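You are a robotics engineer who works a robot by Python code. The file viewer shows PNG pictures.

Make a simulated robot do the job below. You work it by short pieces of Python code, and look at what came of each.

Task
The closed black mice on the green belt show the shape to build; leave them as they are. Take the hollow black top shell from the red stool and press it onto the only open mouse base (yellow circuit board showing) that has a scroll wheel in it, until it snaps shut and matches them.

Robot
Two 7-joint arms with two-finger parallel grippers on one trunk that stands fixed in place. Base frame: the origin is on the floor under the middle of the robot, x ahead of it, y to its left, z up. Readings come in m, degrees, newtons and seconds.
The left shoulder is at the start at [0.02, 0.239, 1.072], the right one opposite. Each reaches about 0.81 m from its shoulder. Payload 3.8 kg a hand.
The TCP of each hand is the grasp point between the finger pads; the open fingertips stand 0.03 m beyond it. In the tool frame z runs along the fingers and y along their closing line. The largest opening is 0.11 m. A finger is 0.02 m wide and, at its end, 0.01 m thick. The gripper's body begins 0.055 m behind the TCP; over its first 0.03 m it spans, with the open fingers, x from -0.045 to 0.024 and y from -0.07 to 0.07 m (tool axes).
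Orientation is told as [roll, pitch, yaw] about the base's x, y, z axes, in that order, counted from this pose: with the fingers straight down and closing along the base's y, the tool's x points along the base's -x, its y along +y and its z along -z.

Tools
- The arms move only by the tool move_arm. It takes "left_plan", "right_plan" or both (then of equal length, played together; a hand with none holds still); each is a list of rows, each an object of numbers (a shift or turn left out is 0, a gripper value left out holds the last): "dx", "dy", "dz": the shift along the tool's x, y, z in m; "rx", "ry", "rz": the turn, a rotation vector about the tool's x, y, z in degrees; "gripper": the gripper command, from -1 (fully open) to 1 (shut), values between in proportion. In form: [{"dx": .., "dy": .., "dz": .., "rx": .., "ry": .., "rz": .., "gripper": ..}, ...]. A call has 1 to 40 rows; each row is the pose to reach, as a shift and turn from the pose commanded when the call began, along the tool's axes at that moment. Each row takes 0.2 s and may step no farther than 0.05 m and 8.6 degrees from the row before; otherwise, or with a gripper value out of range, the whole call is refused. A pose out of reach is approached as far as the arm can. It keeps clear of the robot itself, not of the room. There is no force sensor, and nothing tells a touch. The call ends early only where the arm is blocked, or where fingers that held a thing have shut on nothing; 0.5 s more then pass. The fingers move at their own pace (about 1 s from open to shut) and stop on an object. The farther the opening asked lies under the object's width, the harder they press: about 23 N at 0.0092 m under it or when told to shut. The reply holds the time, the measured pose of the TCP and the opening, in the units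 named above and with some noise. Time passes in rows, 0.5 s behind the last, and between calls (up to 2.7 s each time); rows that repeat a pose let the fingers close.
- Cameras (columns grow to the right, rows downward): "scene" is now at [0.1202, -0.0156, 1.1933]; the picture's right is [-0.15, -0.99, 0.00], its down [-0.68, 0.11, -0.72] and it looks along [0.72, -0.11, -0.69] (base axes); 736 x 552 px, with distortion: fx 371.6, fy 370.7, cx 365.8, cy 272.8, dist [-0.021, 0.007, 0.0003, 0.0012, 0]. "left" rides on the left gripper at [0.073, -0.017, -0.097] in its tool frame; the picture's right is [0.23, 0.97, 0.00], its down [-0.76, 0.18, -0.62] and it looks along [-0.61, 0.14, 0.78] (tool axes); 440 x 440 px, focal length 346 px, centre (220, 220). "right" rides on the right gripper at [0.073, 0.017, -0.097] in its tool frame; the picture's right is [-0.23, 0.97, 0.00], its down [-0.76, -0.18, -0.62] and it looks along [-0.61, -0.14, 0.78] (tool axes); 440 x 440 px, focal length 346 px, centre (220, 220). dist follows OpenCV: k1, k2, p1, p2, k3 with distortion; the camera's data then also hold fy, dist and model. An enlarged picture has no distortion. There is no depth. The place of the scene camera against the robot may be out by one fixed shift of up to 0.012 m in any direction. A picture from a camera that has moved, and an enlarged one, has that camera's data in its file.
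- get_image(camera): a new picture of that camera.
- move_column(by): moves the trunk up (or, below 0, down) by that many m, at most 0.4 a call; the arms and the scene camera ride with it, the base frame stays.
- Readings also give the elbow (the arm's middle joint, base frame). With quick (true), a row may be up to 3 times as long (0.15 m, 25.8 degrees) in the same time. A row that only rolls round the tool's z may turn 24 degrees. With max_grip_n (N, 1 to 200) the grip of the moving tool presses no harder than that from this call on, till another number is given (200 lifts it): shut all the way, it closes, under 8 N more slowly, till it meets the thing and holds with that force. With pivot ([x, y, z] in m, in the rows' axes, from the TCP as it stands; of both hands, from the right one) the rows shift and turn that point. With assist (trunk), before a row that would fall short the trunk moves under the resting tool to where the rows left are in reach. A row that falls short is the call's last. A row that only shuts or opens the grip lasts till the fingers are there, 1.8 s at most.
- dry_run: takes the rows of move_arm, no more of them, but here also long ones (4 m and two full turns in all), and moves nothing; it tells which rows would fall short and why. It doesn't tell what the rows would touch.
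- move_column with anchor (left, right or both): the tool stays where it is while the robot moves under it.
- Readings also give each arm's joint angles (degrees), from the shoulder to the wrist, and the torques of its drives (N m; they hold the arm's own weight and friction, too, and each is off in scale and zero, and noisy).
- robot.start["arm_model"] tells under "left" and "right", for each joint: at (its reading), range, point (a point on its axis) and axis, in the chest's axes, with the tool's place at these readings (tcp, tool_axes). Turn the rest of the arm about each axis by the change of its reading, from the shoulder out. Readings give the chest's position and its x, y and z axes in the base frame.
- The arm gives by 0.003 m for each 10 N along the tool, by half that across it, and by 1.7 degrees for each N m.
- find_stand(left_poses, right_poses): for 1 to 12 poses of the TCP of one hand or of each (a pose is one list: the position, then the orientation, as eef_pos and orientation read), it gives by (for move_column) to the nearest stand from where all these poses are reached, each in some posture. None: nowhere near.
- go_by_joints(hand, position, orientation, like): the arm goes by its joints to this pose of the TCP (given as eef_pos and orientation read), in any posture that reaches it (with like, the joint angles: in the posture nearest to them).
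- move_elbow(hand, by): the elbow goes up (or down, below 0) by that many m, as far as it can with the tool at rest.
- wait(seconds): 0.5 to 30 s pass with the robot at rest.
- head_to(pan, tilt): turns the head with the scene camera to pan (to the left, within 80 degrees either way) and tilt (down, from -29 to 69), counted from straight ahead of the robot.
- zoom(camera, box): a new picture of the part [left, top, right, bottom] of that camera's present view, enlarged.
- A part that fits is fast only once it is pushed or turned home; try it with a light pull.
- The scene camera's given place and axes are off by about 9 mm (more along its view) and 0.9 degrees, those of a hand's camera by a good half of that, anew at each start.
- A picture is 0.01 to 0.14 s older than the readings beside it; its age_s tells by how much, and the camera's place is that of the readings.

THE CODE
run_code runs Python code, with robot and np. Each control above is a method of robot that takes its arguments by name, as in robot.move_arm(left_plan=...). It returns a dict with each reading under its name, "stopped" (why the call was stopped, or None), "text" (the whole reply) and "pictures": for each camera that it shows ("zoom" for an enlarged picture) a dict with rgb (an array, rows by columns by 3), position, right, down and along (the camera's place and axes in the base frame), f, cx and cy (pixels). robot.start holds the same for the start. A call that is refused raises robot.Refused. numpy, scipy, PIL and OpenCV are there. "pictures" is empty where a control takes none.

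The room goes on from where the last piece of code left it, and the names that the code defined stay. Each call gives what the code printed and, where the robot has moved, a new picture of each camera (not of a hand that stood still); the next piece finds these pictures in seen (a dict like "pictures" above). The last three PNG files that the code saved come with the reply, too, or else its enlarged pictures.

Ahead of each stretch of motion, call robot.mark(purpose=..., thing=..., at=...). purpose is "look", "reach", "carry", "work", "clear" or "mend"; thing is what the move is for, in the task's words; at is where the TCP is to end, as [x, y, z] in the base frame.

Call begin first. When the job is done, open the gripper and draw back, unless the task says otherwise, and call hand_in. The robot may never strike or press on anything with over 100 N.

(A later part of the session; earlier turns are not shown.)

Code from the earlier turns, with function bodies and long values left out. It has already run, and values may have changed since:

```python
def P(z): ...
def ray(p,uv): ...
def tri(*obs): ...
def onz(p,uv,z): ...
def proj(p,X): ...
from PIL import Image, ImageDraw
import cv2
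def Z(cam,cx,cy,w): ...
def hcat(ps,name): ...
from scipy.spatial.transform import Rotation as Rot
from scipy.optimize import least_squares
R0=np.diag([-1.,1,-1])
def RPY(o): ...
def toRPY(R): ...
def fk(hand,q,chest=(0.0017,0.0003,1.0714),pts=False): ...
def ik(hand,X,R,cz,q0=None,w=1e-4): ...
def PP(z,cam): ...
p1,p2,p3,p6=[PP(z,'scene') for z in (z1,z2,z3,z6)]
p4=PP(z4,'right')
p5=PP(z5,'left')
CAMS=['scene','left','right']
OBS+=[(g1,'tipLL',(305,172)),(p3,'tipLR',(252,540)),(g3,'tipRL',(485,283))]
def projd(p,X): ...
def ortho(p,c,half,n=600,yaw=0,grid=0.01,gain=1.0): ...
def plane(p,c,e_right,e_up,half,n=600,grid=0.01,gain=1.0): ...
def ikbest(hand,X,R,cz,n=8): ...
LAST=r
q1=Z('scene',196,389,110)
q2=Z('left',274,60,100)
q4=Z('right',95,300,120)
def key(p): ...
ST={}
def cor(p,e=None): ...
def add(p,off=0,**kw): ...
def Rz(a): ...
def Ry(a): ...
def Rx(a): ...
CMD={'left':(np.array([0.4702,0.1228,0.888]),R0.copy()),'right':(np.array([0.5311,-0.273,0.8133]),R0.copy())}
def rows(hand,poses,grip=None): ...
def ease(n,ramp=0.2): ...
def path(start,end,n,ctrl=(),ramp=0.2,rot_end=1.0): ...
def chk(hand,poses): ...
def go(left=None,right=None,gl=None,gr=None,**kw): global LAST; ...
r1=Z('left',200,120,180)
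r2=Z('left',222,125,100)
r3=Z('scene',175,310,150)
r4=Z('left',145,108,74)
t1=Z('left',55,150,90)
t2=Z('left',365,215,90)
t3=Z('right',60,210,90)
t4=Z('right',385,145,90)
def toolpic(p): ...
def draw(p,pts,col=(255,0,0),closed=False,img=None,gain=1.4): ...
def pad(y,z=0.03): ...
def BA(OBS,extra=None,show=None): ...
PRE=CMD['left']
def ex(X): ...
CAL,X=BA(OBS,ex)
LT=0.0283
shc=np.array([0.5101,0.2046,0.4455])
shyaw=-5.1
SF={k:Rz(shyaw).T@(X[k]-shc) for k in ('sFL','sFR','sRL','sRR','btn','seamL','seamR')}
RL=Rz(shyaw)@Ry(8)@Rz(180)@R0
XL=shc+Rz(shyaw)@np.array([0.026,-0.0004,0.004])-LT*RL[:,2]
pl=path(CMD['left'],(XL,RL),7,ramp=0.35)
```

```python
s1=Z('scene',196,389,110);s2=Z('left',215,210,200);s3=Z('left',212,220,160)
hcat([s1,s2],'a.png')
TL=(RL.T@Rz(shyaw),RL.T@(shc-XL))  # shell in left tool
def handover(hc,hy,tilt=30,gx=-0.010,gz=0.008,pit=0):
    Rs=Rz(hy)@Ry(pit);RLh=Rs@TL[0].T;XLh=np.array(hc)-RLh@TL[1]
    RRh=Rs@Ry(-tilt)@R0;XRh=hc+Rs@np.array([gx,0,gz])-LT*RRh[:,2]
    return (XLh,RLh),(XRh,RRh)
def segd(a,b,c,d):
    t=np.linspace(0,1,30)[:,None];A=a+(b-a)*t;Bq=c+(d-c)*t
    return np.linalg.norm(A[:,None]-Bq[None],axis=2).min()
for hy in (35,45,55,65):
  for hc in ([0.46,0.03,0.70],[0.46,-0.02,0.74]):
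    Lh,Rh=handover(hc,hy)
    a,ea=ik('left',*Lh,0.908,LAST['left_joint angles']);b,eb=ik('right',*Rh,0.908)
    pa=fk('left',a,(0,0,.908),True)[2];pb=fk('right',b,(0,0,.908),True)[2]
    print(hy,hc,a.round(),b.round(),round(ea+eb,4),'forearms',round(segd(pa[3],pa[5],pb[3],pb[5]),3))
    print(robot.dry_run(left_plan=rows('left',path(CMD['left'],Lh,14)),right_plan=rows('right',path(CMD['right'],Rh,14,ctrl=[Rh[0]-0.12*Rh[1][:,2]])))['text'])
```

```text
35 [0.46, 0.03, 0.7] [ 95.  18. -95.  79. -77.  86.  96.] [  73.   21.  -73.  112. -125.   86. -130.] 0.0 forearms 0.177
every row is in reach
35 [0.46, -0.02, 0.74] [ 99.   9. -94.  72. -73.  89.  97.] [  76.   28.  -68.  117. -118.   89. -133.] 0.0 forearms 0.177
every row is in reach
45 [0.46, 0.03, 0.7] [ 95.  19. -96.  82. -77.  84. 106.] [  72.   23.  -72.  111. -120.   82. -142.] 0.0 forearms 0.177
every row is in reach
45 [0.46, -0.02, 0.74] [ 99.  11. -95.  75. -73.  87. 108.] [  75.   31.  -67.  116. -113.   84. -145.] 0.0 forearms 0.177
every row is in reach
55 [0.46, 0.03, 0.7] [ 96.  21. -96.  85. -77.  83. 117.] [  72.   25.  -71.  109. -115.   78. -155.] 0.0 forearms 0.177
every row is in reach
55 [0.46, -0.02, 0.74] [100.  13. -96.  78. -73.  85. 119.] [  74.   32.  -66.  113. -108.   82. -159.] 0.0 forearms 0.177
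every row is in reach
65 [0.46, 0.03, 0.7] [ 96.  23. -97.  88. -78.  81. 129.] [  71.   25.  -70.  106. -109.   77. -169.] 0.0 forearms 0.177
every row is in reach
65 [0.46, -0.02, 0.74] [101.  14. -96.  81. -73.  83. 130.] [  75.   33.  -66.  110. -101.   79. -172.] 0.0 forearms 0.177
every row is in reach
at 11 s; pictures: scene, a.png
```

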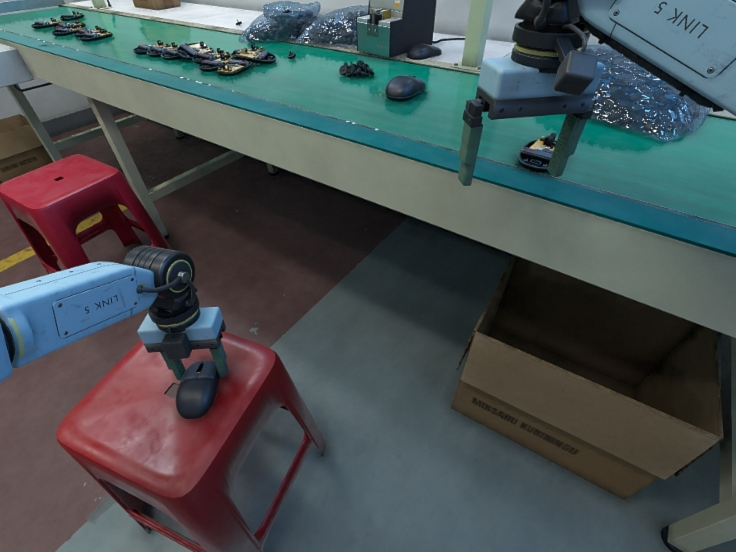

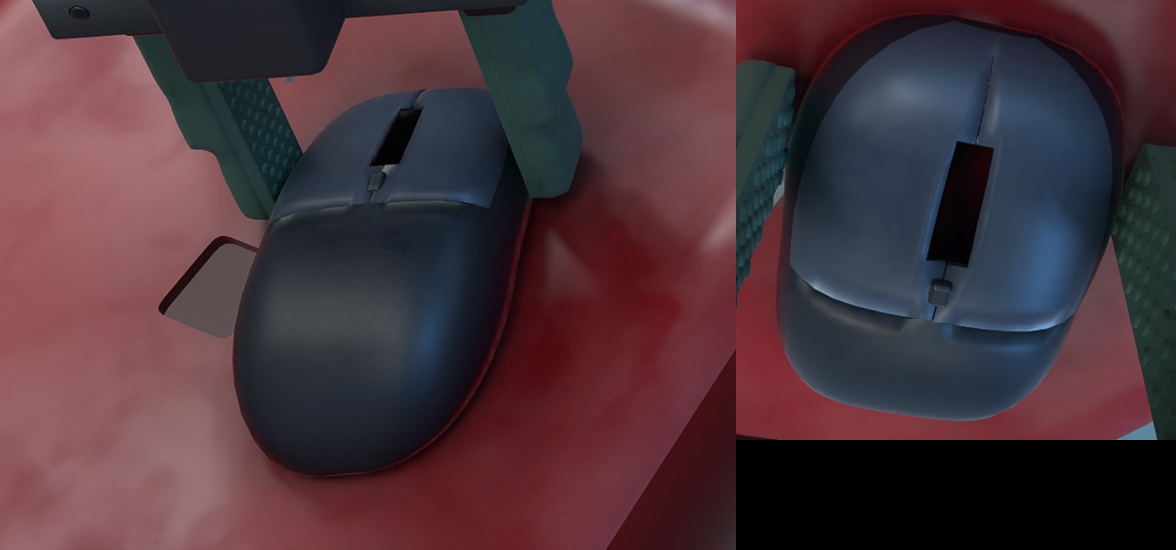

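```python
hc=np.array([0.46,0.0,0.73]);hy=50
Lh,Rh=handover(hc,hy)
Rpre=(Rh[0]+Rz(hy)@np.array([-0.06,0,0.025]),Rh[1])
n=17
pl=path(CMD['left'],Lh,n,ctrl=[CMD['left'][0]+[0,0,0.2]],ramp=0.3)
pr=path(CMD['right'],Rpre,n,ramp=0.3)
print(chk('left',pl),chk('right',pr),robot.dry_run(left_plan=rows('left',pl),right_plan=rows('right',pr))['text'])
robot.mark(purpose='carry',thing='hollow black top shell, to the right hand',at=Lh[0].tolist())
r=go(left=pl,right=pr,gr=list(np.linspace(-1,-0.6,n)))
```

```text
(np.float64(0.03057105765661605), np.float64(4.629489291598035)) (np.float64(0.02055064333598912), np.float64(4.8571081953402935)) every row is in reach
clock: 14.5
left_eef_pos: [0.4784, 0.022, 0.7605]
left_orientation: [-0.1, -7.9, -129.7]
left_opening: 0.0627
left_joint angles: [96.0, 15.1, -91.4, 78.6, -77.1, 88.2, 113.6]
left_joint torques: [17.72, -0.46, 6.01, 0.15, 0.17, -0.2, 0.14]
left_elbow: [0.3367, 0.2945, 0.9385]
right_eef_pos: [0.406, -0.0637, 0.7873]
right_orientation: [0.3, -30.1, 49.8]
right_opening: 0.0891
right_joint angles: [82.9, 39.6, -73.2, 124.2, -104.2, 78.0, -146.1]
right_joint torques: [14.21, 1.91, 7.34, -0.14, -0.2, -0.2, 0.14]
right_elbow: [0.2874, -0.4241, 0.8833]
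left joints allow a turn about the tool's z of: [280.0, -60.0]
right joints allow a turn about the tool's z of: [330.0, -30.0]
trunk travel left (down, up): [-0.004, 0.566]
chest position: [0.001, -0.0005, 0.9082]
chest axes: [[1.0, 0.0, 0.0], [0.0, 1.0, 0.0], [0.0, 0.0, 1.0]]
head pan, tilt: [-8.9, 43.6]
stopped None
left err [-0.0012 -0.0007 -0.0015] [0.1402 0.012  0.2862]
right err [ 0.0001  0.0008 -0.0002] [ 0.2438  0.1342 -0.0498]
at 14 s; pictures: scene, right, left
```

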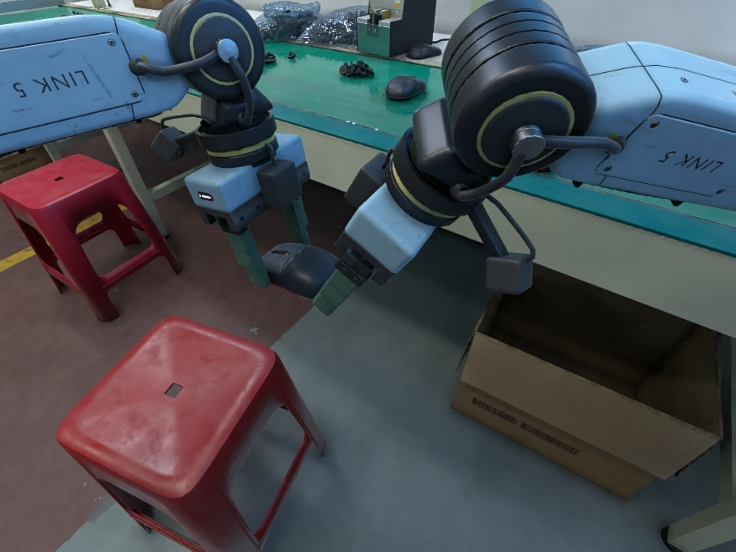

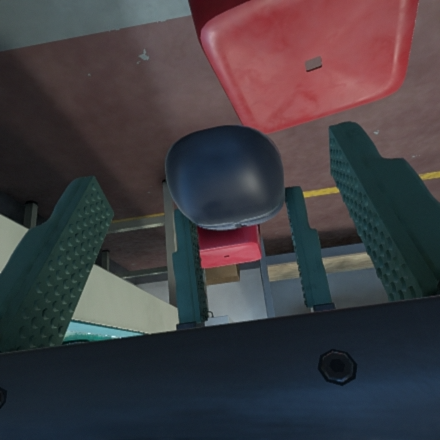

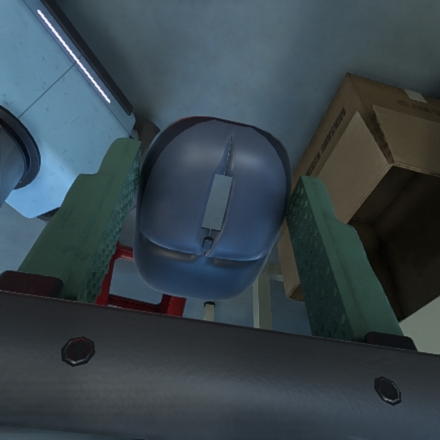

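```python
v1=Z('scene',295,270,130);v2=Z('left',215,210,200);v3=Z('right',230,180,160)
v4=Z('right',312,62,74);v5=Z('right',140,58,74);v6=Z('right',228,240,74);v7=Z('scene',60,180,110)
def gm(p,g=1.5): return (255*(p['rgb']/255.)**(1/g)).astype(np.uint8)
hcat([gm(v1),gm(v2)],'a.png');hcat([gm(v3),gm(v6)],'b.png');hcat([v4,v5,v7],'c.png')
shw={k:hc+Rz(hy)@v for k,v in SF.items()}
for nm,p in (('v1',v1),('v2',v2),('v6',v6)): print(nm,{k:proj(cor(p),v).round().tolist() for k,v in shw.items()})
for nm,p,ks in (('v4',v4,['h1','h2','h3']),('v5',v5,['chip','chip2']),('v6',v6,['fh']),('v7',v7,['fh'])): print(nm,{k:proj(cor(p),X[k]).round().tolist() for k in ks})
```

```text
v1 {'sFL': [215.0, 176.0], 'sFR': [235.0, 160.0], 'sRL': [292.0, 184.0], 'sRR': [316.0, 162.0], 'btn': [326.0, 174.0], 'seamL': [265.0, 296.0], 'seamR': [444.0, 131.0]}
v2 {'sFL': [227.0, 138.0], 'sFR': [264.0, 145.0], 'sRL': [196.0, 260.0], 'sRR': [238.0, 267.0], 'btn': [209.0, 295.0], 'seamL': [57.0, 263.0], 'seamR': [345.0, 316.0]}
v6 {'sFL': [352.0, 146.0], 'sFR': [300.0, 153.0], 'sRL': [339.0, 142.0], 'sRR': [271.0, 156.0], 'btn': [300.0, 151.0], 'seamL': [556.0, 19.0], 'seamR': [15.0, 118.0]}
v4 {'h1': [189.0, 276.0], 'h2': [278.0, 243.0], 'h3': [270.0, 178.0]}
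v5 {'chip': [241.0, 207.0], 'chip2': [205.0, 240.0]}
v6 {'fh': [207.0, 312.0]}
v7 {'fh': [362.0, 272.0]}
at 14 s; pictures: a.png, b.png, c.png
```

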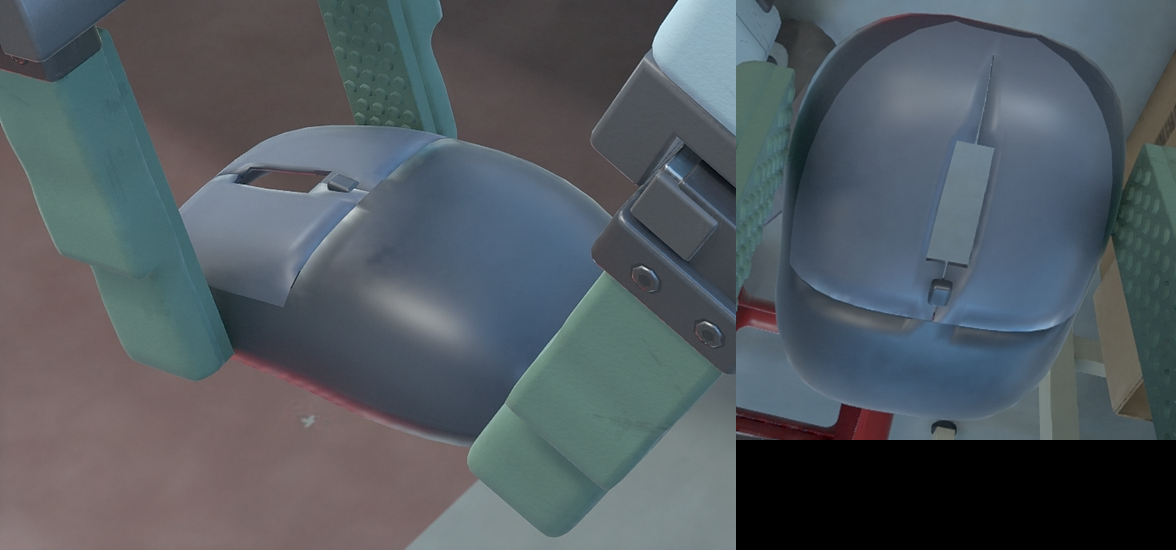

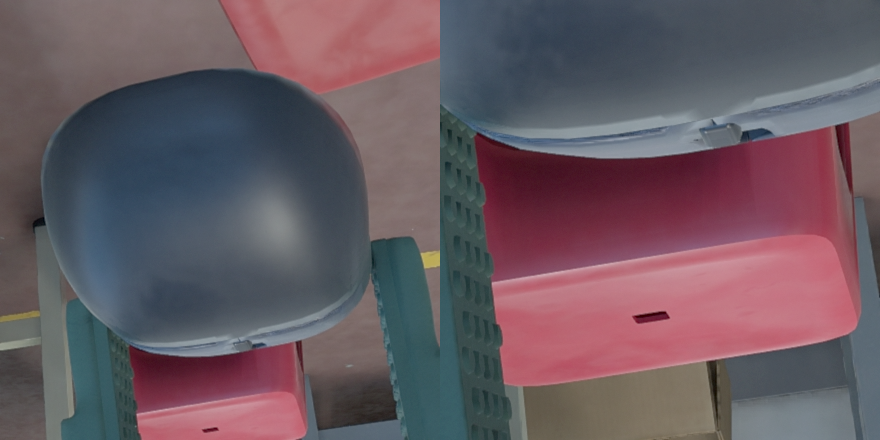

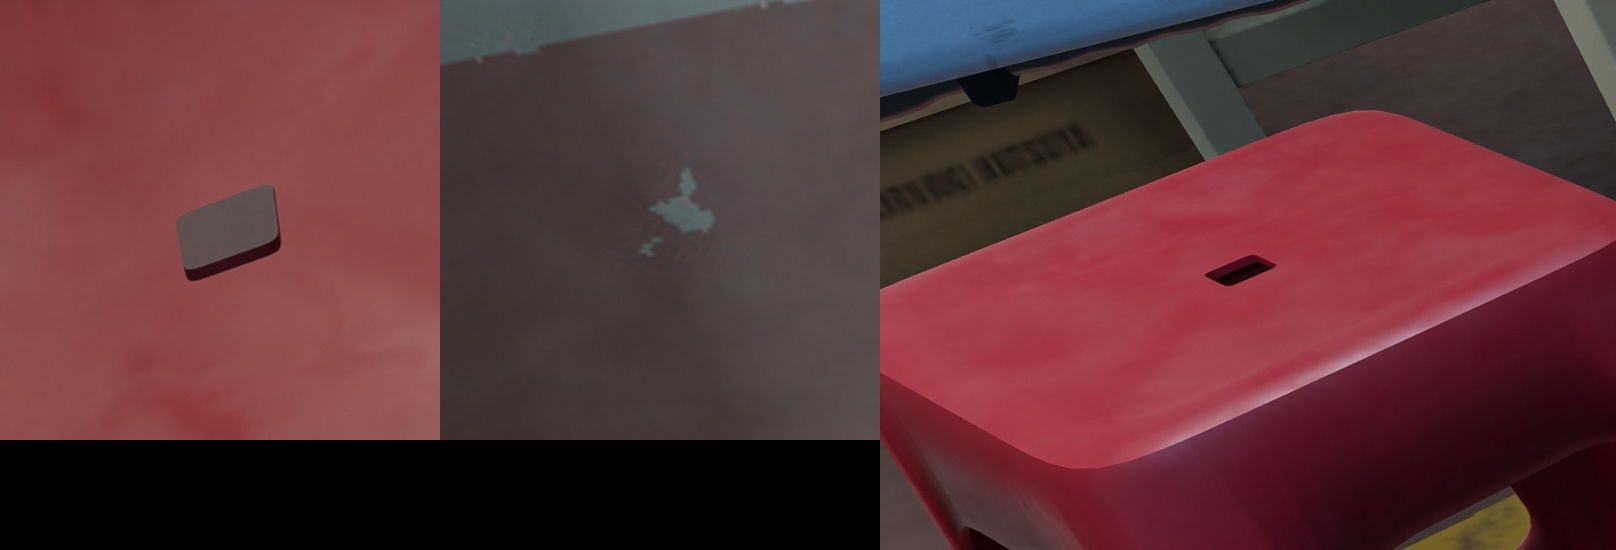

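```python
add(v4,h1=(186,280),h2=(281,246),h3=(274,184));add(v5,440,chip=(684,214),chip2=(651,247));add(v6,440,fh=(651,317),Hbtn=(720,135));add(v7,880,fh=(1240,270))
add(v1,HsFL=(232,183),HsFR=(252,167),Hbtn=(341,180),HseamL=(285,306),HsRR=(334,169))
add(v2,736,HsFL=(957,141),HsFR=(994,148),HsRL=(926,259),HsRR=(967,267),Hbtn=(939,294),HseamL=(791,264))
add(s2,736,sFL=(957,141),sFR=(994,148),sRL=(926,259),sRR=(967,267),btn=(939,294),seamL=(791,264))
add(v3,w1=(371,240),w2=(80,298));add(v1,w1=(234,352))
def kabsch(A,Bq):
    a,b=A.mean(0),Bq.mean(0);u,_,vt=np.linalg.svd((Bq-b).T@(A-a));R=u@np.diag([1,1,np.linalg.det(u@vt)])@vt;return R,b-R@a
KS=['sFL','sFR','sRL','sRR','btn','seamL']
ex0=ex
def ex(X):
    A=np.array([X[k] for k in KS]);Bq=np.array([X['H'+k] for k in KS]);R,t=kabsch(A,Bq);L=X['Lpp'][2];W=X['Lpp'][0]
    return np.r_[ex0(X),((A@R.T+t-Bq)/.0001).ravel(),Rot.from_matrix(R@RL@Lh[1].T).as_rotvec(degrees=True)/.3,(X['fh'][2]-X['h1'][2])/.002,
       (X['w1']-Lh[0]-Lh[1]@[-W,-.032,L])/.0015,(X['w2']-X['w1']-Lh[1]@[0,.064,0])/.0006]
CAL,X=BA(OBS,ex)
Rm,tm=kabsch(np.array([X[k] for k in KS]),np.array([X['H'+k] for k in KS]))
d=np.mean([X[k]-shc-Rz(shyaw)@SF[k] for k in SF],0);print('stool shift',d)
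print('shell now',Rm@(shc+d)+tm,Rot.from_matrix(Rm@Rz(shyaw)).as_euler('xyz',degrees=True))
print({k:(v[:3],np.degrees(v[3:])) for k,v in ST.items()})
```

```text
cost 67.76446102991305 202
scene [ 0.006  -0.0123  0.0278] [-0.0665  0.1385  1.1217] +- [0.001  0.0012 0.0012] [0.0832 0.089  0.0629]
left [ 0.0017 -0.0038  0.0043] [ 0.1151 -0.4396 -0.249 ] +- [0.0005 0.0009 0.0011] [0.112  0.1087 0.0926]
right [ 0.0049 -0.0032  0.0117] [-0.0634 -0.3946 -0.2305] +- [0.0004 0.0009 0.0011] [0.102  0.1044 0.0803]
Hbtn [0.4658 0.0061 0.7545] [0.0006 0.0005 0.0013] [[-0.5, 0.3], [0.9, 1.0], [-0.0, 0.1]]
HsFL [0.481  0.0292 0.7449] [0.0006 0.0005 0.0013] [[-0.2, 0.1], [-0.0, 0.3]]
HsFR [0.4857 0.0252 0.7447] [0.0006 0.0005 0.0013] [[-0.1, -0.2], [-0.4, 0.1]]
HsRL [0.4668 0.0129 0.752 ] [0.0007 0.0005 0.0013] [[0.3, 0.2]]
HsRR [0.4726 0.0082 0.7522] [0.0006 0.0005 0.0013] [[-0.9, 0.4], [0.3, 0.2]]
HseamL [0.4403 0.0185 0.7476] [0.0007 0.0005 0.0013] [[-0.5, -0.4], [0.1, -0.4]]
Lmm [-0.0097 -0.0556  0.0303] [0.0001 0.0002 0.0013] [[0.1, -0.4]]
Lmp [-0.0097  0.0557  0.0303] [0.0001 0.0002 0.0013] [[-0.4, -0.1]]
Lpm [ 0.0097 -0.0557  0.0303] [0.0001 0.0002 0.0013] [[0.2, -0.1]]
Lpp [0.0097 0.0557 0.0303] [0.0001 0.0002 0.0013] [[-0.2, 0.3]]
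Rmm [-0.0097 -0.0556  0.0303] [0.0001 0.0002 0.0013] [[-0.0, 0.2]]
Rmp [-0.0097  0.0557  0.0303] [0.0001 0.0002 0.0013] [[-0.1, 0.1]]
Rpm [ 0.0097 -0.0556  0.0303] [0.0001 0.0002 0.0013] [[-0.5, -0.2]]
Rpp [0.0097 0.0556 0.0303] [0.0001 0.0002 0.0013] [[0.1, -0.0]]
btn [0.5215 0.2035 0.4715] [0.0006 0.0005 0.0013] [[0.2, 0.0], [0.3, 0.8], [-0.7, -0.0], [0.3, 0.8], [0.3, -0.4], [0.2, 0.4]]
bx0 [ 0.6014 -0.3389  0.0008] [0.0016 0.0012 0.0019] [[-0.7, 0.2], [-0.6, 0.1]]
bx1 [ 0.6013 -0.3393  0.3597] [0.0013 0.001  0.0024] [[0.1, 0.0], [0.1, 0.0]]
bx2 [ 0.6137 -0.3302  0.1851] [0.0016 0.0011 0.003 ] [[-0.1, -0.0], [-0.1, -0.0]]
bx3 [ 0.5851 -0.3288  0.1866] [0.0015 0.0011 0.003 ] [[0.2, 0.1], [0.2, 0.1]]
cb [ 0.6371 -0.3903  0.7637] [0.0013 0.001  0.0016] [[-0.0, -0.2], [0.3, -0.0], [-0.3, 0.2], [-0.5, 0.1]]
chip [ 0.9924  0.233  -0.    ] [0.0019 0.0014 0.0009] [[-0.7, -0.8], [0.1, -0.2], [-0.4, -0.1], [-0.5, -0.2], [0.5, -0.2]]
chip2 [1.0189 0.2277 0.0002] [0.002  0.0015 0.0009] [[-0.0, 0.6], [0.0, -0.1], [0.7, 0.2], [0.2, 0.4], [-0.8, -0.4]]
fh [1.3502 0.7661 0.4427] [0.0033 0.0029 0.002 ] [[0.2, 0.2], [0.3, -0.2], [-0.2, 1.0], [0.0, 0.2]]
h1 [0.5309 0.2535 0.4441] [0.0006 0.0006 0.0013] [[-1.1, -0.2], [-1.3, 0.4], [0.0, 0.2], [-0.6, 0.5], [0.9, -0.7], [2.4, -0.1]]
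h2 [0.5116 0.2651 0.4435] [0.0006 0.0006 0.0013] [[0.6, 0.7], [0.4, 0.3], [0.3, 0.2], [0.2, -0.1], [-0.5, 0.4], [-1.0, 0.4]]
h3 [0.5001 0.2462 0.4441] [0.0006 0.0006 0.0013] [[0.1, -0.2], [0.3, 0.1], [0.3, -0.6], [-0.1, -0.7], [-1.2, 0.6], [-1.3, -0.8]]
pL [ 0.6122 -0.343   0.7579] [0.0011 0.0008 0.0016] [[0.0, 0.3], [0.0, 0.1], [0.1, -0.1], [0.1, 0.1]]
pR [ 0.5921 -0.3625  0.7579] [0.0011 0.0008 0.0016] [[-0.3, 0.5], [-0.0, 0.2], [0.2, -0.3], [-0.0, -0.0]]
sFL [0.5492 0.2043 0.462 ] [0.0006 0.0005 0.0013] [[-0.2, -0.0], [-1.0, -0.5], [-0.0, -0.2], [-0.7, -0.1], [-0.4, 0.2], [-0.3, -0.4]]
sFR [0.5486 0.1982 0.4618] [0.0006 0.0005 0.0013] [[1.1, -0.3], [0.4, -0.2], [1.1, -0.5], [0.8, -0.1], [-0.3, 0.5], [-0.4, -0.6]]
sRL [0.5277 0.2066 0.469 ] [0.0006 0.0005 0.0013] [[0.0, 0.4], [0.7, 0.3], [-0.3, 0.8], [0.6, 1.0], [0.7, -0.3], [0.3, 0.3]]
sRR [0.5272 0.1991 0.4692] [0.0006 0.0005 0.0013] [[0.3, -0.2], [0.1, -0.8], [-0.9, -0.0], [0.4, -0.3], [0.2, -0.2], [0.6, 0.2]]
sb [ 0.64   -0.4119  0.763 ] [0.0014 0.0012 0.0017] [[0.3, 0.0], [0.3, 0.0], [0.0, -0.0]]
seamL [0.5172 0.2315 0.4646] [0.0006 0.0005 0.0013] [[0.0, 0.2], [-0.0, -1.0], [-0.4, -0.0], [-0.5, -0.0]]
seamR [0.5124 0.1761 0.465 ] [0.0006 0.0005 0.0013] [[-0.5, 0.0], [-0.1, 0.0], [-0.2, -0.1], [-0.1, -0.4], [0.4, -0.2]]
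tipLL [0.4701 0.1785 1.021 ] [0.0009 0.0007 0.0014] [[0.0, -0.0]]
tipLR [0.4608 0.0666 1.0213] [0.0009 0.0006 0.0014] [[-0.1, 0.2]]
tipRL [ 0.5211 -0.2175  0.9464] [0.0008 0.0006 0.0014] [[-0.1, -0.1]]
tipRR [ 0.5312 -0.3283  0.7823] [0.0008 0.0007 0.0014] [[0.1, -0.0]]
u1 [0.5319 0.2605 0.5249] [0.0008 0.0007 0.0015] [[0.1, -0.2]]
u2 [0.551  0.2588 0.5221] [0.0008 0.0007 0.0015] [[0.1, -0.2]]
u3 [0.5228 0.1487 0.525 ] [0.0008 0.0006 0.0015] [[-0.2, 0.1]]
w1 [0.4453 0.0303 0.7328] [0.0007 0.0006 0.0013] [[-1.5, 0.7], [0.8, -0.8]]
w2 [ 0.4963 -0.0133  0.7335] [0.0009 0.0007 0.0014] [[3.0, -1.0]]
yL [ 0.6689 -0.3994  0.7637] [0.0014 0.0011 0.0017] [[-0.3, -0.6], [-0.1, -0.2], [0.2, 0.3]]
yR [ 0.6458 -0.4206  0.7645] [0.0014 0.0012 0.0017] [[0.4, -0.5], [-0.1, -0.3], [0.4, -0.2]]
stool shift [-0.0007  0.0002 -0.0016]
shell now [ 0.4578 -0.0032  0.7269] [-0.0407  0.0795 50.0232]
{('left', np.float64(0.396), np.float64(0.1057), np.float64(1.1501)): (array([-0.0004,  0.0002,  0.0004]), array([-0.0258, -0.0327, -0.0453])), ('left', np.float64(0.3976), np.float64(0.1046), np.float64(0.9863)): (array([ 0.0009, -0.0005, -0.0004]), array([0.0479, 0.0512, 0.0185])), ('right', np.float64(0.4577), np.float64(-0.257), np.float64(1.0743)): (array([0.0007, 0.    , 0.0003]), array([-0.055 ,  0.0643, -0.0147])), ('right', np.float64(0.458), np.float64(-0.2555), np.float64(0.9108)): (array([-0.0001, -0.0001,  0.0001]), array([0.0087, 0.0055, 0.0046])), ('scene', np.float64(0.1201), np.float64(-0.0155), np.float64(1.0278)): (array([-0.0001, -0.0001, -0.0001]), array([ 0.0023, -0.0025,  0.0101])), ('scene', np.float64(0.1202), np.float64(-0.0156), np.float64(1.1933)): (array([ 0.    ,  0.    , -0.0001]), array([ 0.    , -0.0024, -0.0054])), ('left', np.float64(0.0732), np.float64(-0.0168), np.float64(-0.0973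)): (array([-0.0001, -0.0001,  0.0001]), array([ 0.008 , -0.0121,  0.0092])), ('left', np.float64(0.6271), np.float64(0.2139), np.float64(0.6397)): (array([ 0.    ,  0.0003, -0.0005]), array([-0.0181, -0.0291, -0.0204])), ('right', np.float64(0.0732), np.float64(0.0168), np.float64(-0.0973)): (array([-0.0002,  0.0001, -0.0001]), array([-0.0034, -0.0135, -0.0001])), ('scene', np.float64(0.1202), np.float64(-0.0156), np.float64(1.0276)): (array([ 0.    , -0.0002,  0.0001]), array([0.008 , 0.0019, 0.0046])), ('left', np.float64(0.5203), np.float64(0.0988), np.float64(0.8477)): (array([0.0005, 0.0013, 0.0003]), array([-0.0338,  0.0189,  0.0017])), ('left', np.float64(0.626), np.float64(0.2106), np.float64(0.5644)): (array([ 0.0001, -0.0005, -0.0007]), array([ 0.0072,  0.0043, -0.0118])), ('right', np.float64(0.3221), np.float64(-0.1398), np.float64(0.8348)): (array([ 0.0011, -0.0007,  0.0006]), array([ 0.0545, -0.0478, -0.0082])), ('scene', np.float64(0.1202), np.float64(-0.0156), np.float64(1.0279)): (array([0.    , 0.0002, 0.0001]), array([-0.0105,  0.0034, -0.0065]))}
at 14 s; pictures: none, as the robot has not moved
```

```python
LT=0.030
shc=shc+d;SF={k:Rz(shyaw).T@(X[k]-shc) for k in SF}
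hc2=Rm@shc+tm;Rs2=Rm@Rz(shyaw)
a_,l_=Rs2[:,0],Rs2[:,1]
hcat([plane(v1,hc2+0.0318*l_,-a_,[0,0,1],0.06,n=720,gain=1.5),plane(s1,shc-0.0318*Rz(shyaw)[:,1],Rz(shyaw)[:,0],[0,0,1],0.06,n=720,gain=1.5)],'a.png')
v8=Z('scene',280,285,60);Image.fromarray(gm(v8)).save('b.png')
hcat([plane(v3,hc2-0.053*a_,-l_,[0,0,1],0.05,n=600,gain=1.5),plane(v2,hc2+0.053*a_,l_,[0,0,1],0.05,n=600,gain=1.5)],'c.png')
```

```text
at 14 s; pictures: a.png, b.png, c.png
```

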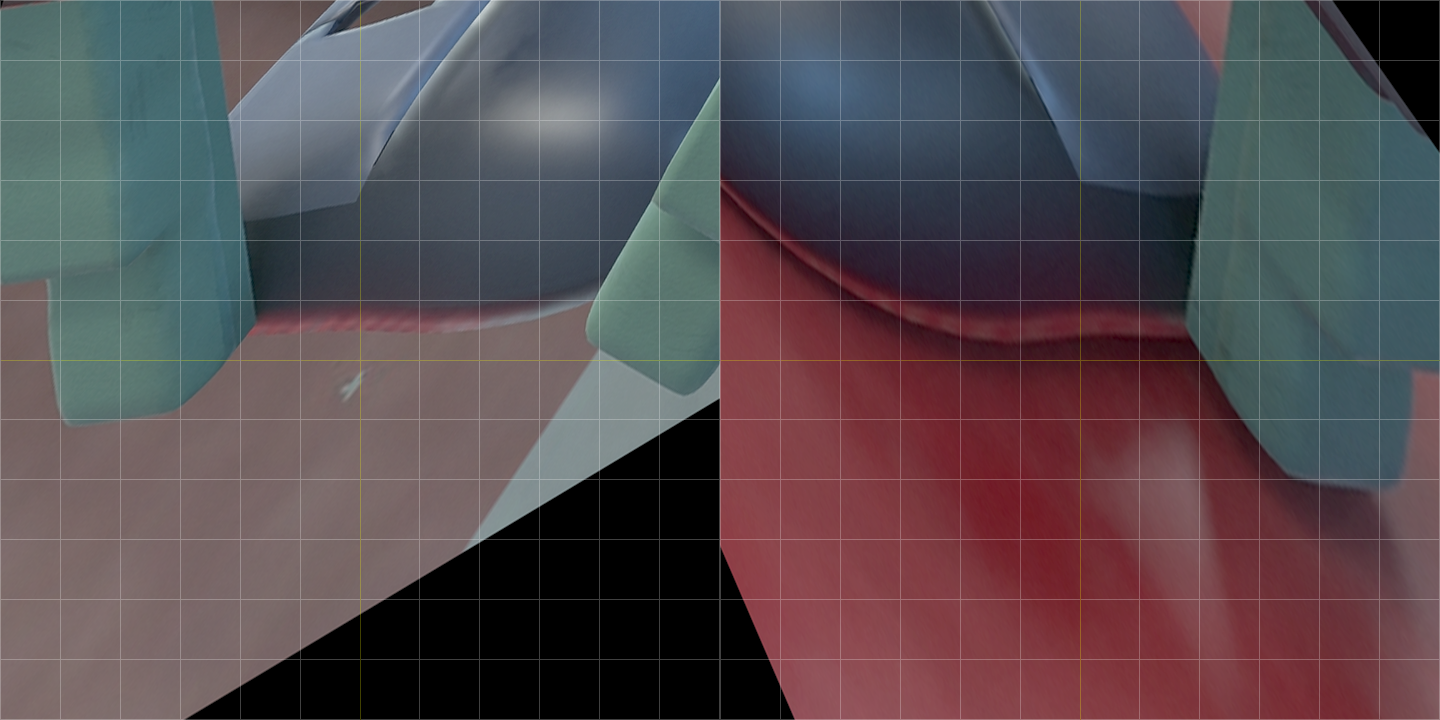

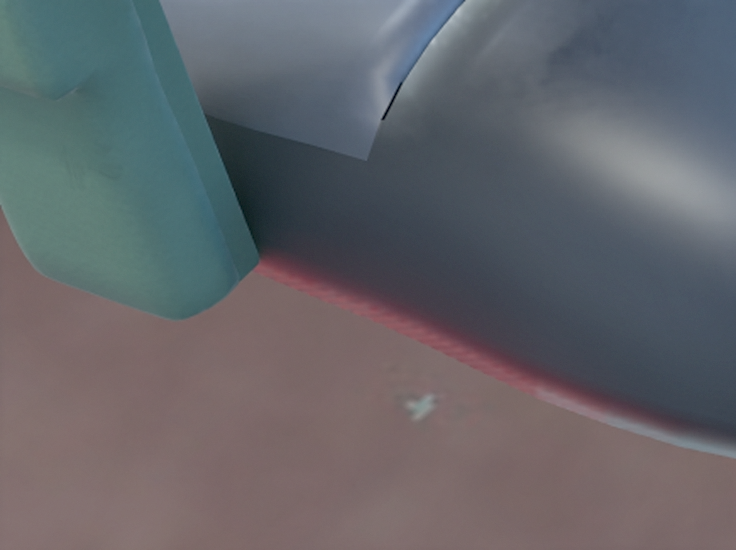

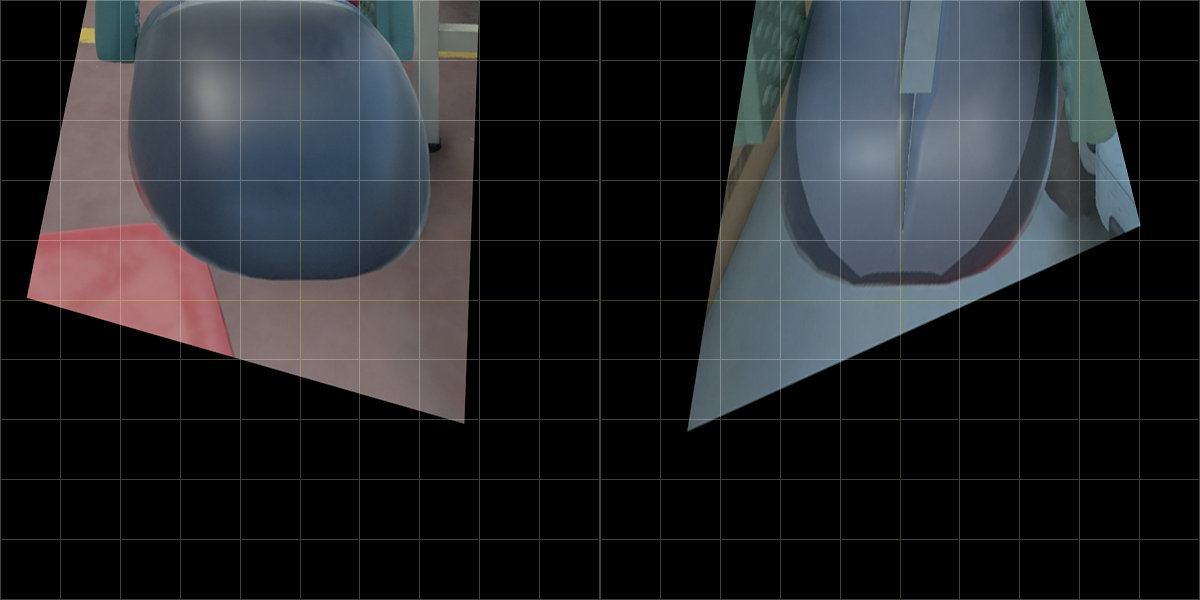

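```python
def frame(q): return np.stack([q['right'],q['down'],q['along']],1),q['position']
def toolpose(p):
    Rw,pw=frame(cor(p));Rt,pt=frame(cor(toolpic(p)));R=Rw@Rt.T;return pw-R@pt,R
Xa,Ra=toolpose(v3);off=Xa-CMD['right'][0];print('right offset',off,Rot.from_matrix(Ra@CMD['right'][1].T).as_rotvec(degrees=True))
Xa,Ra=toolpose(v2);print('left offset',Xa-CMD['left'][0],Rot.from_matrix(Ra@CMD['left'][1].T).as_rotvec(degrees=True))
RRh=Rz(50)@Ry(-30)@R0;XRh=hc2+Rs2@np.array([-0.009,0,0.0095])-LT*RRh[:,2]-off
pr=path(CMD['right'],(XRh,RRh),8,ramp=0.4)
print(XRh,robot.dry_run(right_plan=rows('right',pr))['text'])
robot.mark(purpose='reach',thing='hollow black top shell in the left hand',at=XRh.tolist())
r=go(right=pr,gr=list(np.linspace(-0.6,-0.42,8)))
```

```text
right offset [ 0.0005  0.001  -0.0012] [ 0.0782  0.0658 -0.0213]
left offset [-0.0013 -0.0019  0.0003] [ 0.0796 -0.0344  0.144 ]
[ 0.4418 -0.0226  0.7636] every row is in reach
clock: 16.3
left_eef_pos: [0.4785, 0.0223, 0.7604]
left_orientation: [-0.1, -7.9, -129.8]
left_opening: 0.0627
left_joint angles: [96.0, 15.1, -91.4, 78.6, -77.1, 88.2, 113.6]
left_joint torques: [16.95, -1.4, 6.13, 0.2, 0.19, -0.08, 0.16]
left_elbow: [0.3367, 0.2945, 0.9385]
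right_eef_pos: [0.441, -0.0236, 0.7612]
right_orientation: [0.3, -29.9, 50.0]
right_opening: 0.0776
right_joint angles: [81.2, 31.2, -76.3, 113.8, -108.7, 75.6, -148.1]
right_joint torques: [15.39, 1.21, 7.74, 1.33, -0.26, -0.28, 0.09]
right_elbow: [0.3092, -0.3812, 0.8691]
right joints allow a turn about the tool's z of: [340.0, -20.0]
trunk travel left (down, up): [-0.004, 0.566]
chest position: [0.001, -0.0005, 0.9082]
chest axes: [[1.0, 0.0, 0.0], [0.0, 1.0, 0.0], [0.0, 0.0, 1.0]]
head pan, tilt: [-8.9, 43.6]
stopped None
left err [-0.0011 -0.0004 -0.0016] [0.1402 0.0118 0.1862]
right err [-0.0008 -0.001  -0.0024] [0.0905 0.2634 0.1498]
at 16 s; pictures: scene, right
```

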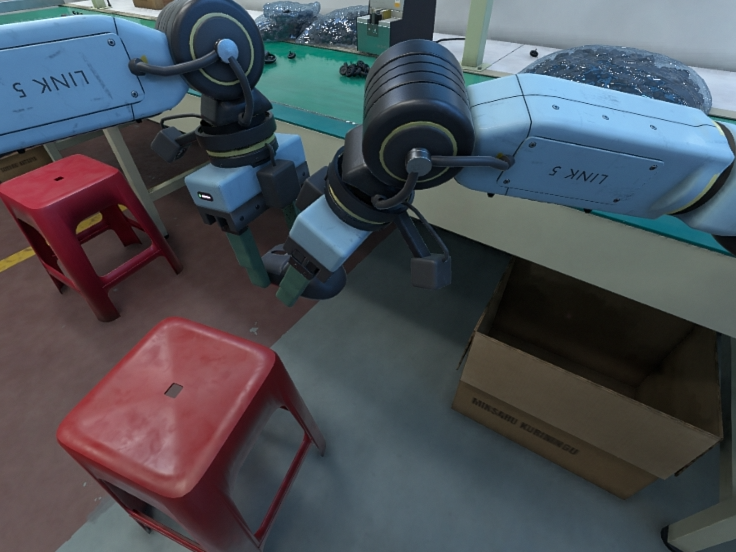

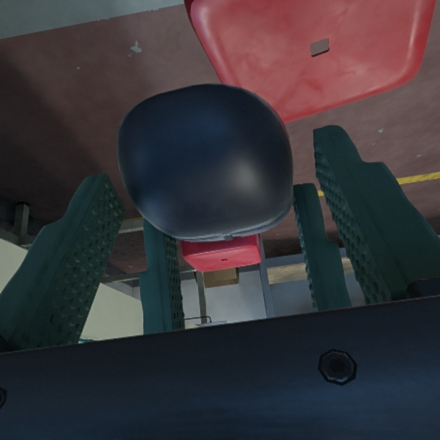

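```python
x1=Z('scene',295,270,130);x2=Z('right',207,165,200);x3=Z('right',228,240,74);x4=Z('right',318,46,74);x5=Z('right',136,46,74);x6=Z('right',305,190,74)
hcat([gm(x1),gm(x2)],'a.png');hcat([gm(x3),gm(x6)],'b.png');hcat([x4,x5],'c.png')
for nm,p,ks in (('x4',x4,['h1','h2','h3']),('x5',x5,['chip','chip2']),('x3',x3,['fh','Hbtn']),('x6',x6,['w1'])): print(nm,{k:proj(cor(p),X[k]).round().tolist() for k in ks})
Xa,Ra=toolpose(x2);print(Xa,Rs2.T@(Xa+LT*Ra[:,2]-hc2))
print(proj(cor(x1),[Xa+Ra@[s*.0097,.0394,.03] for s in (1,-1)]))
```

```text
x4 {'h1': [177.0, 278.0], 'h2': [279.0, 239.0], 'h3': [272.0, 162.0]}
x5 {'chip': [216.0, 236.0], 'chip2': [180.0, 272.0]}
x3 {'fh': [197.0, 335.0], 'Hbtn': [214.0, 188.0]}
x6 {'w1': [135.0, 170.0]}
[ 0.4419 -0.0225  0.7628] [-0.01   -0.      0.0099]
[[358.1268 450.8282]
 [278.0179 381.5106]]
at 16 s; pictures: a.png, b.png, c.png
```

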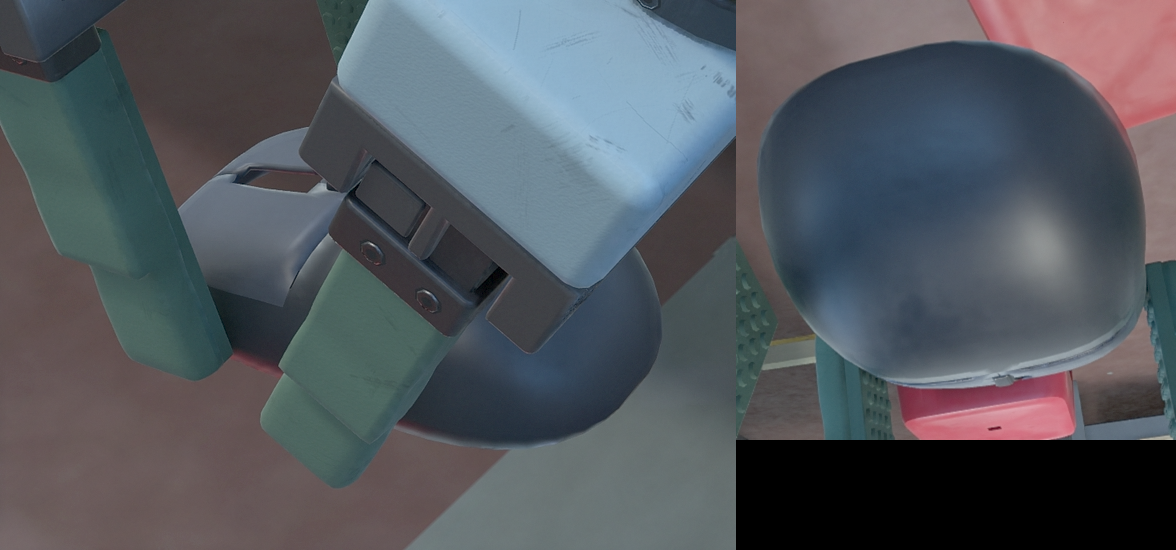

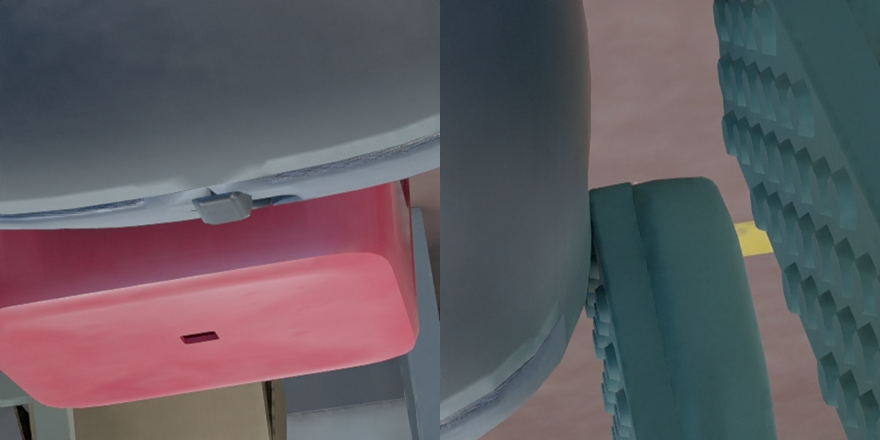

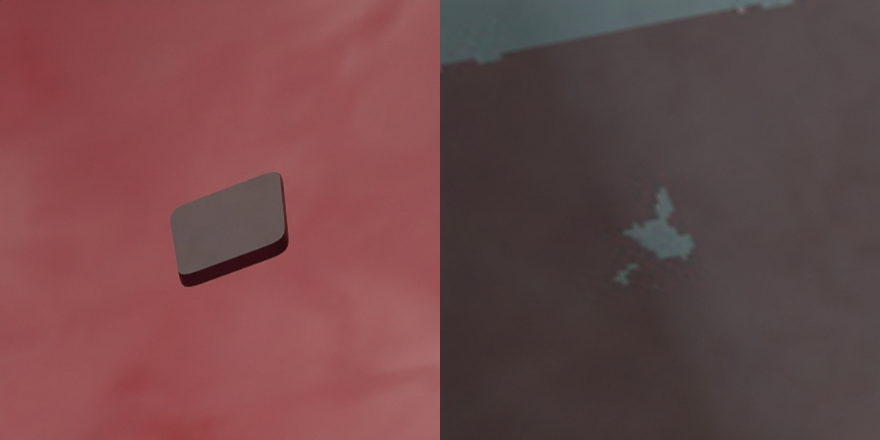

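```python
Xn=CMD['right'][0]+Rs2@np.array([0.0005,0.0007,0.0013])
robot.mark(purpose='reach',thing='hollow black top shell in the left hand',at=Xn.tolist())
r=go(right=[(Xn,RRh)]*2,gr=[-0.34,1])
y1=Z('scene',295,270,130);y2=Z('right',207,165,200);y3=Z('right',228,240,74);y4=Z('left',215,210,200)
hcat([gm(y1),gm(y2)],'a.png');hcat([gm(y3),gm(y4)],'b.png')
```

```text
clock: 17.4
left_eef_pos: [0.4784, 0.0224, 0.7604]
left_orientation: [0.0, -7.9, -129.9]
left_opening: 0.0627
left_joint angles: [96.0, 15.2, -91.4, 78.7, -77.1, 88.2, 113.5]
left_joint torques: [16.99, -1.63, 6.01, -0.16, 0.09, -0.27, 0.17]
left_elbow: [0.3386, 0.2905, 0.9397]
right_eef_pos: [0.4432, -0.0235, 0.7633]
right_orientation: [0.0, -29.9, 50.0]
right_opening: 0.0621
right_joint angles: [81.4, 31.0, -76.3, 113.7, -108.7, 75.8, -148.0]
right_joint torques: [15.38, 0.9, 7.56, 1.28, -0.11, -0.25, 0.1]
right_elbow: [0.3118, -0.3835, 0.8691]
right joints allow a turn about the tool's z of: [340.0, -20.0]
trunk travel left (down, up): [-0.004, 0.566]
chest position: [0.001, -0.0005, 0.9082]
chest axes: [[1.0, 0.0, 0.0], [0.0, 1.0, 0.0], [0.0, 0.0, 1.0]]
head pan, tilt: [-8.9, 43.6]
stopped None
left err [-0.0012 -0.0003 -0.0016] [ 0.0767 -0.0642  0.1   ]
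right err [ 0.0016 -0.0017 -0.0016] [-0.0766  0.0643 -0.    ]
at 17 s; pictures: scene, right, a.png, b.png
```

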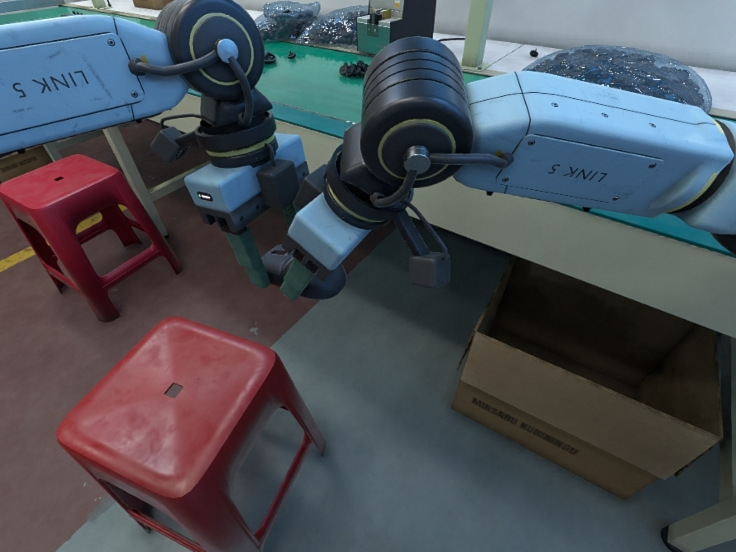

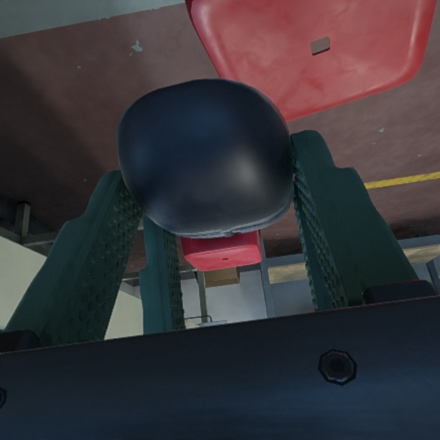

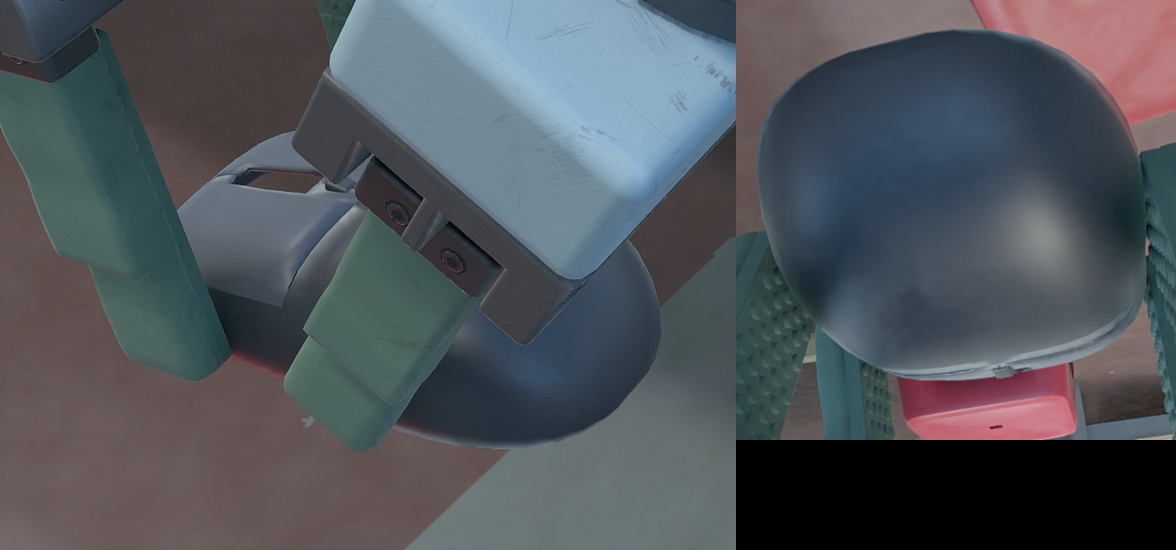

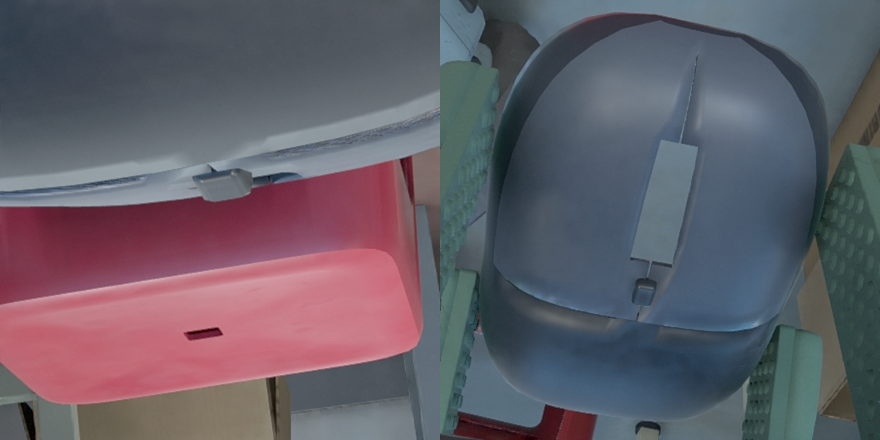

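```python
y5=Z('left',135,250,74);y6=Z('left',278,270,74)
hcat([gm(y5),gm(y6)],'a.png')
bc=np.array([0.6285,-0.3795,0.756]);byaw=-45.7
hcat([ortho(p,bc,0.065,n=520,yaw=byaw,gain=1.5) for p in (p4,p1,q4)],'b.png')
hcat([ortho(q2,shc+[0,0,.0035],0.065,n=520,yaw=shyaw,gain=1.5),ortho(y2,hc2+[0,0,.0035],0.065,n=520,yaw=50,gain=1.5),ortho(y1,hc2+[0,0,.0035],0.065,n=520,yaw=50,gain=1.5)],'c.png')
```

```text
at 17 s; pictures: a.png, b.png, c.png
```

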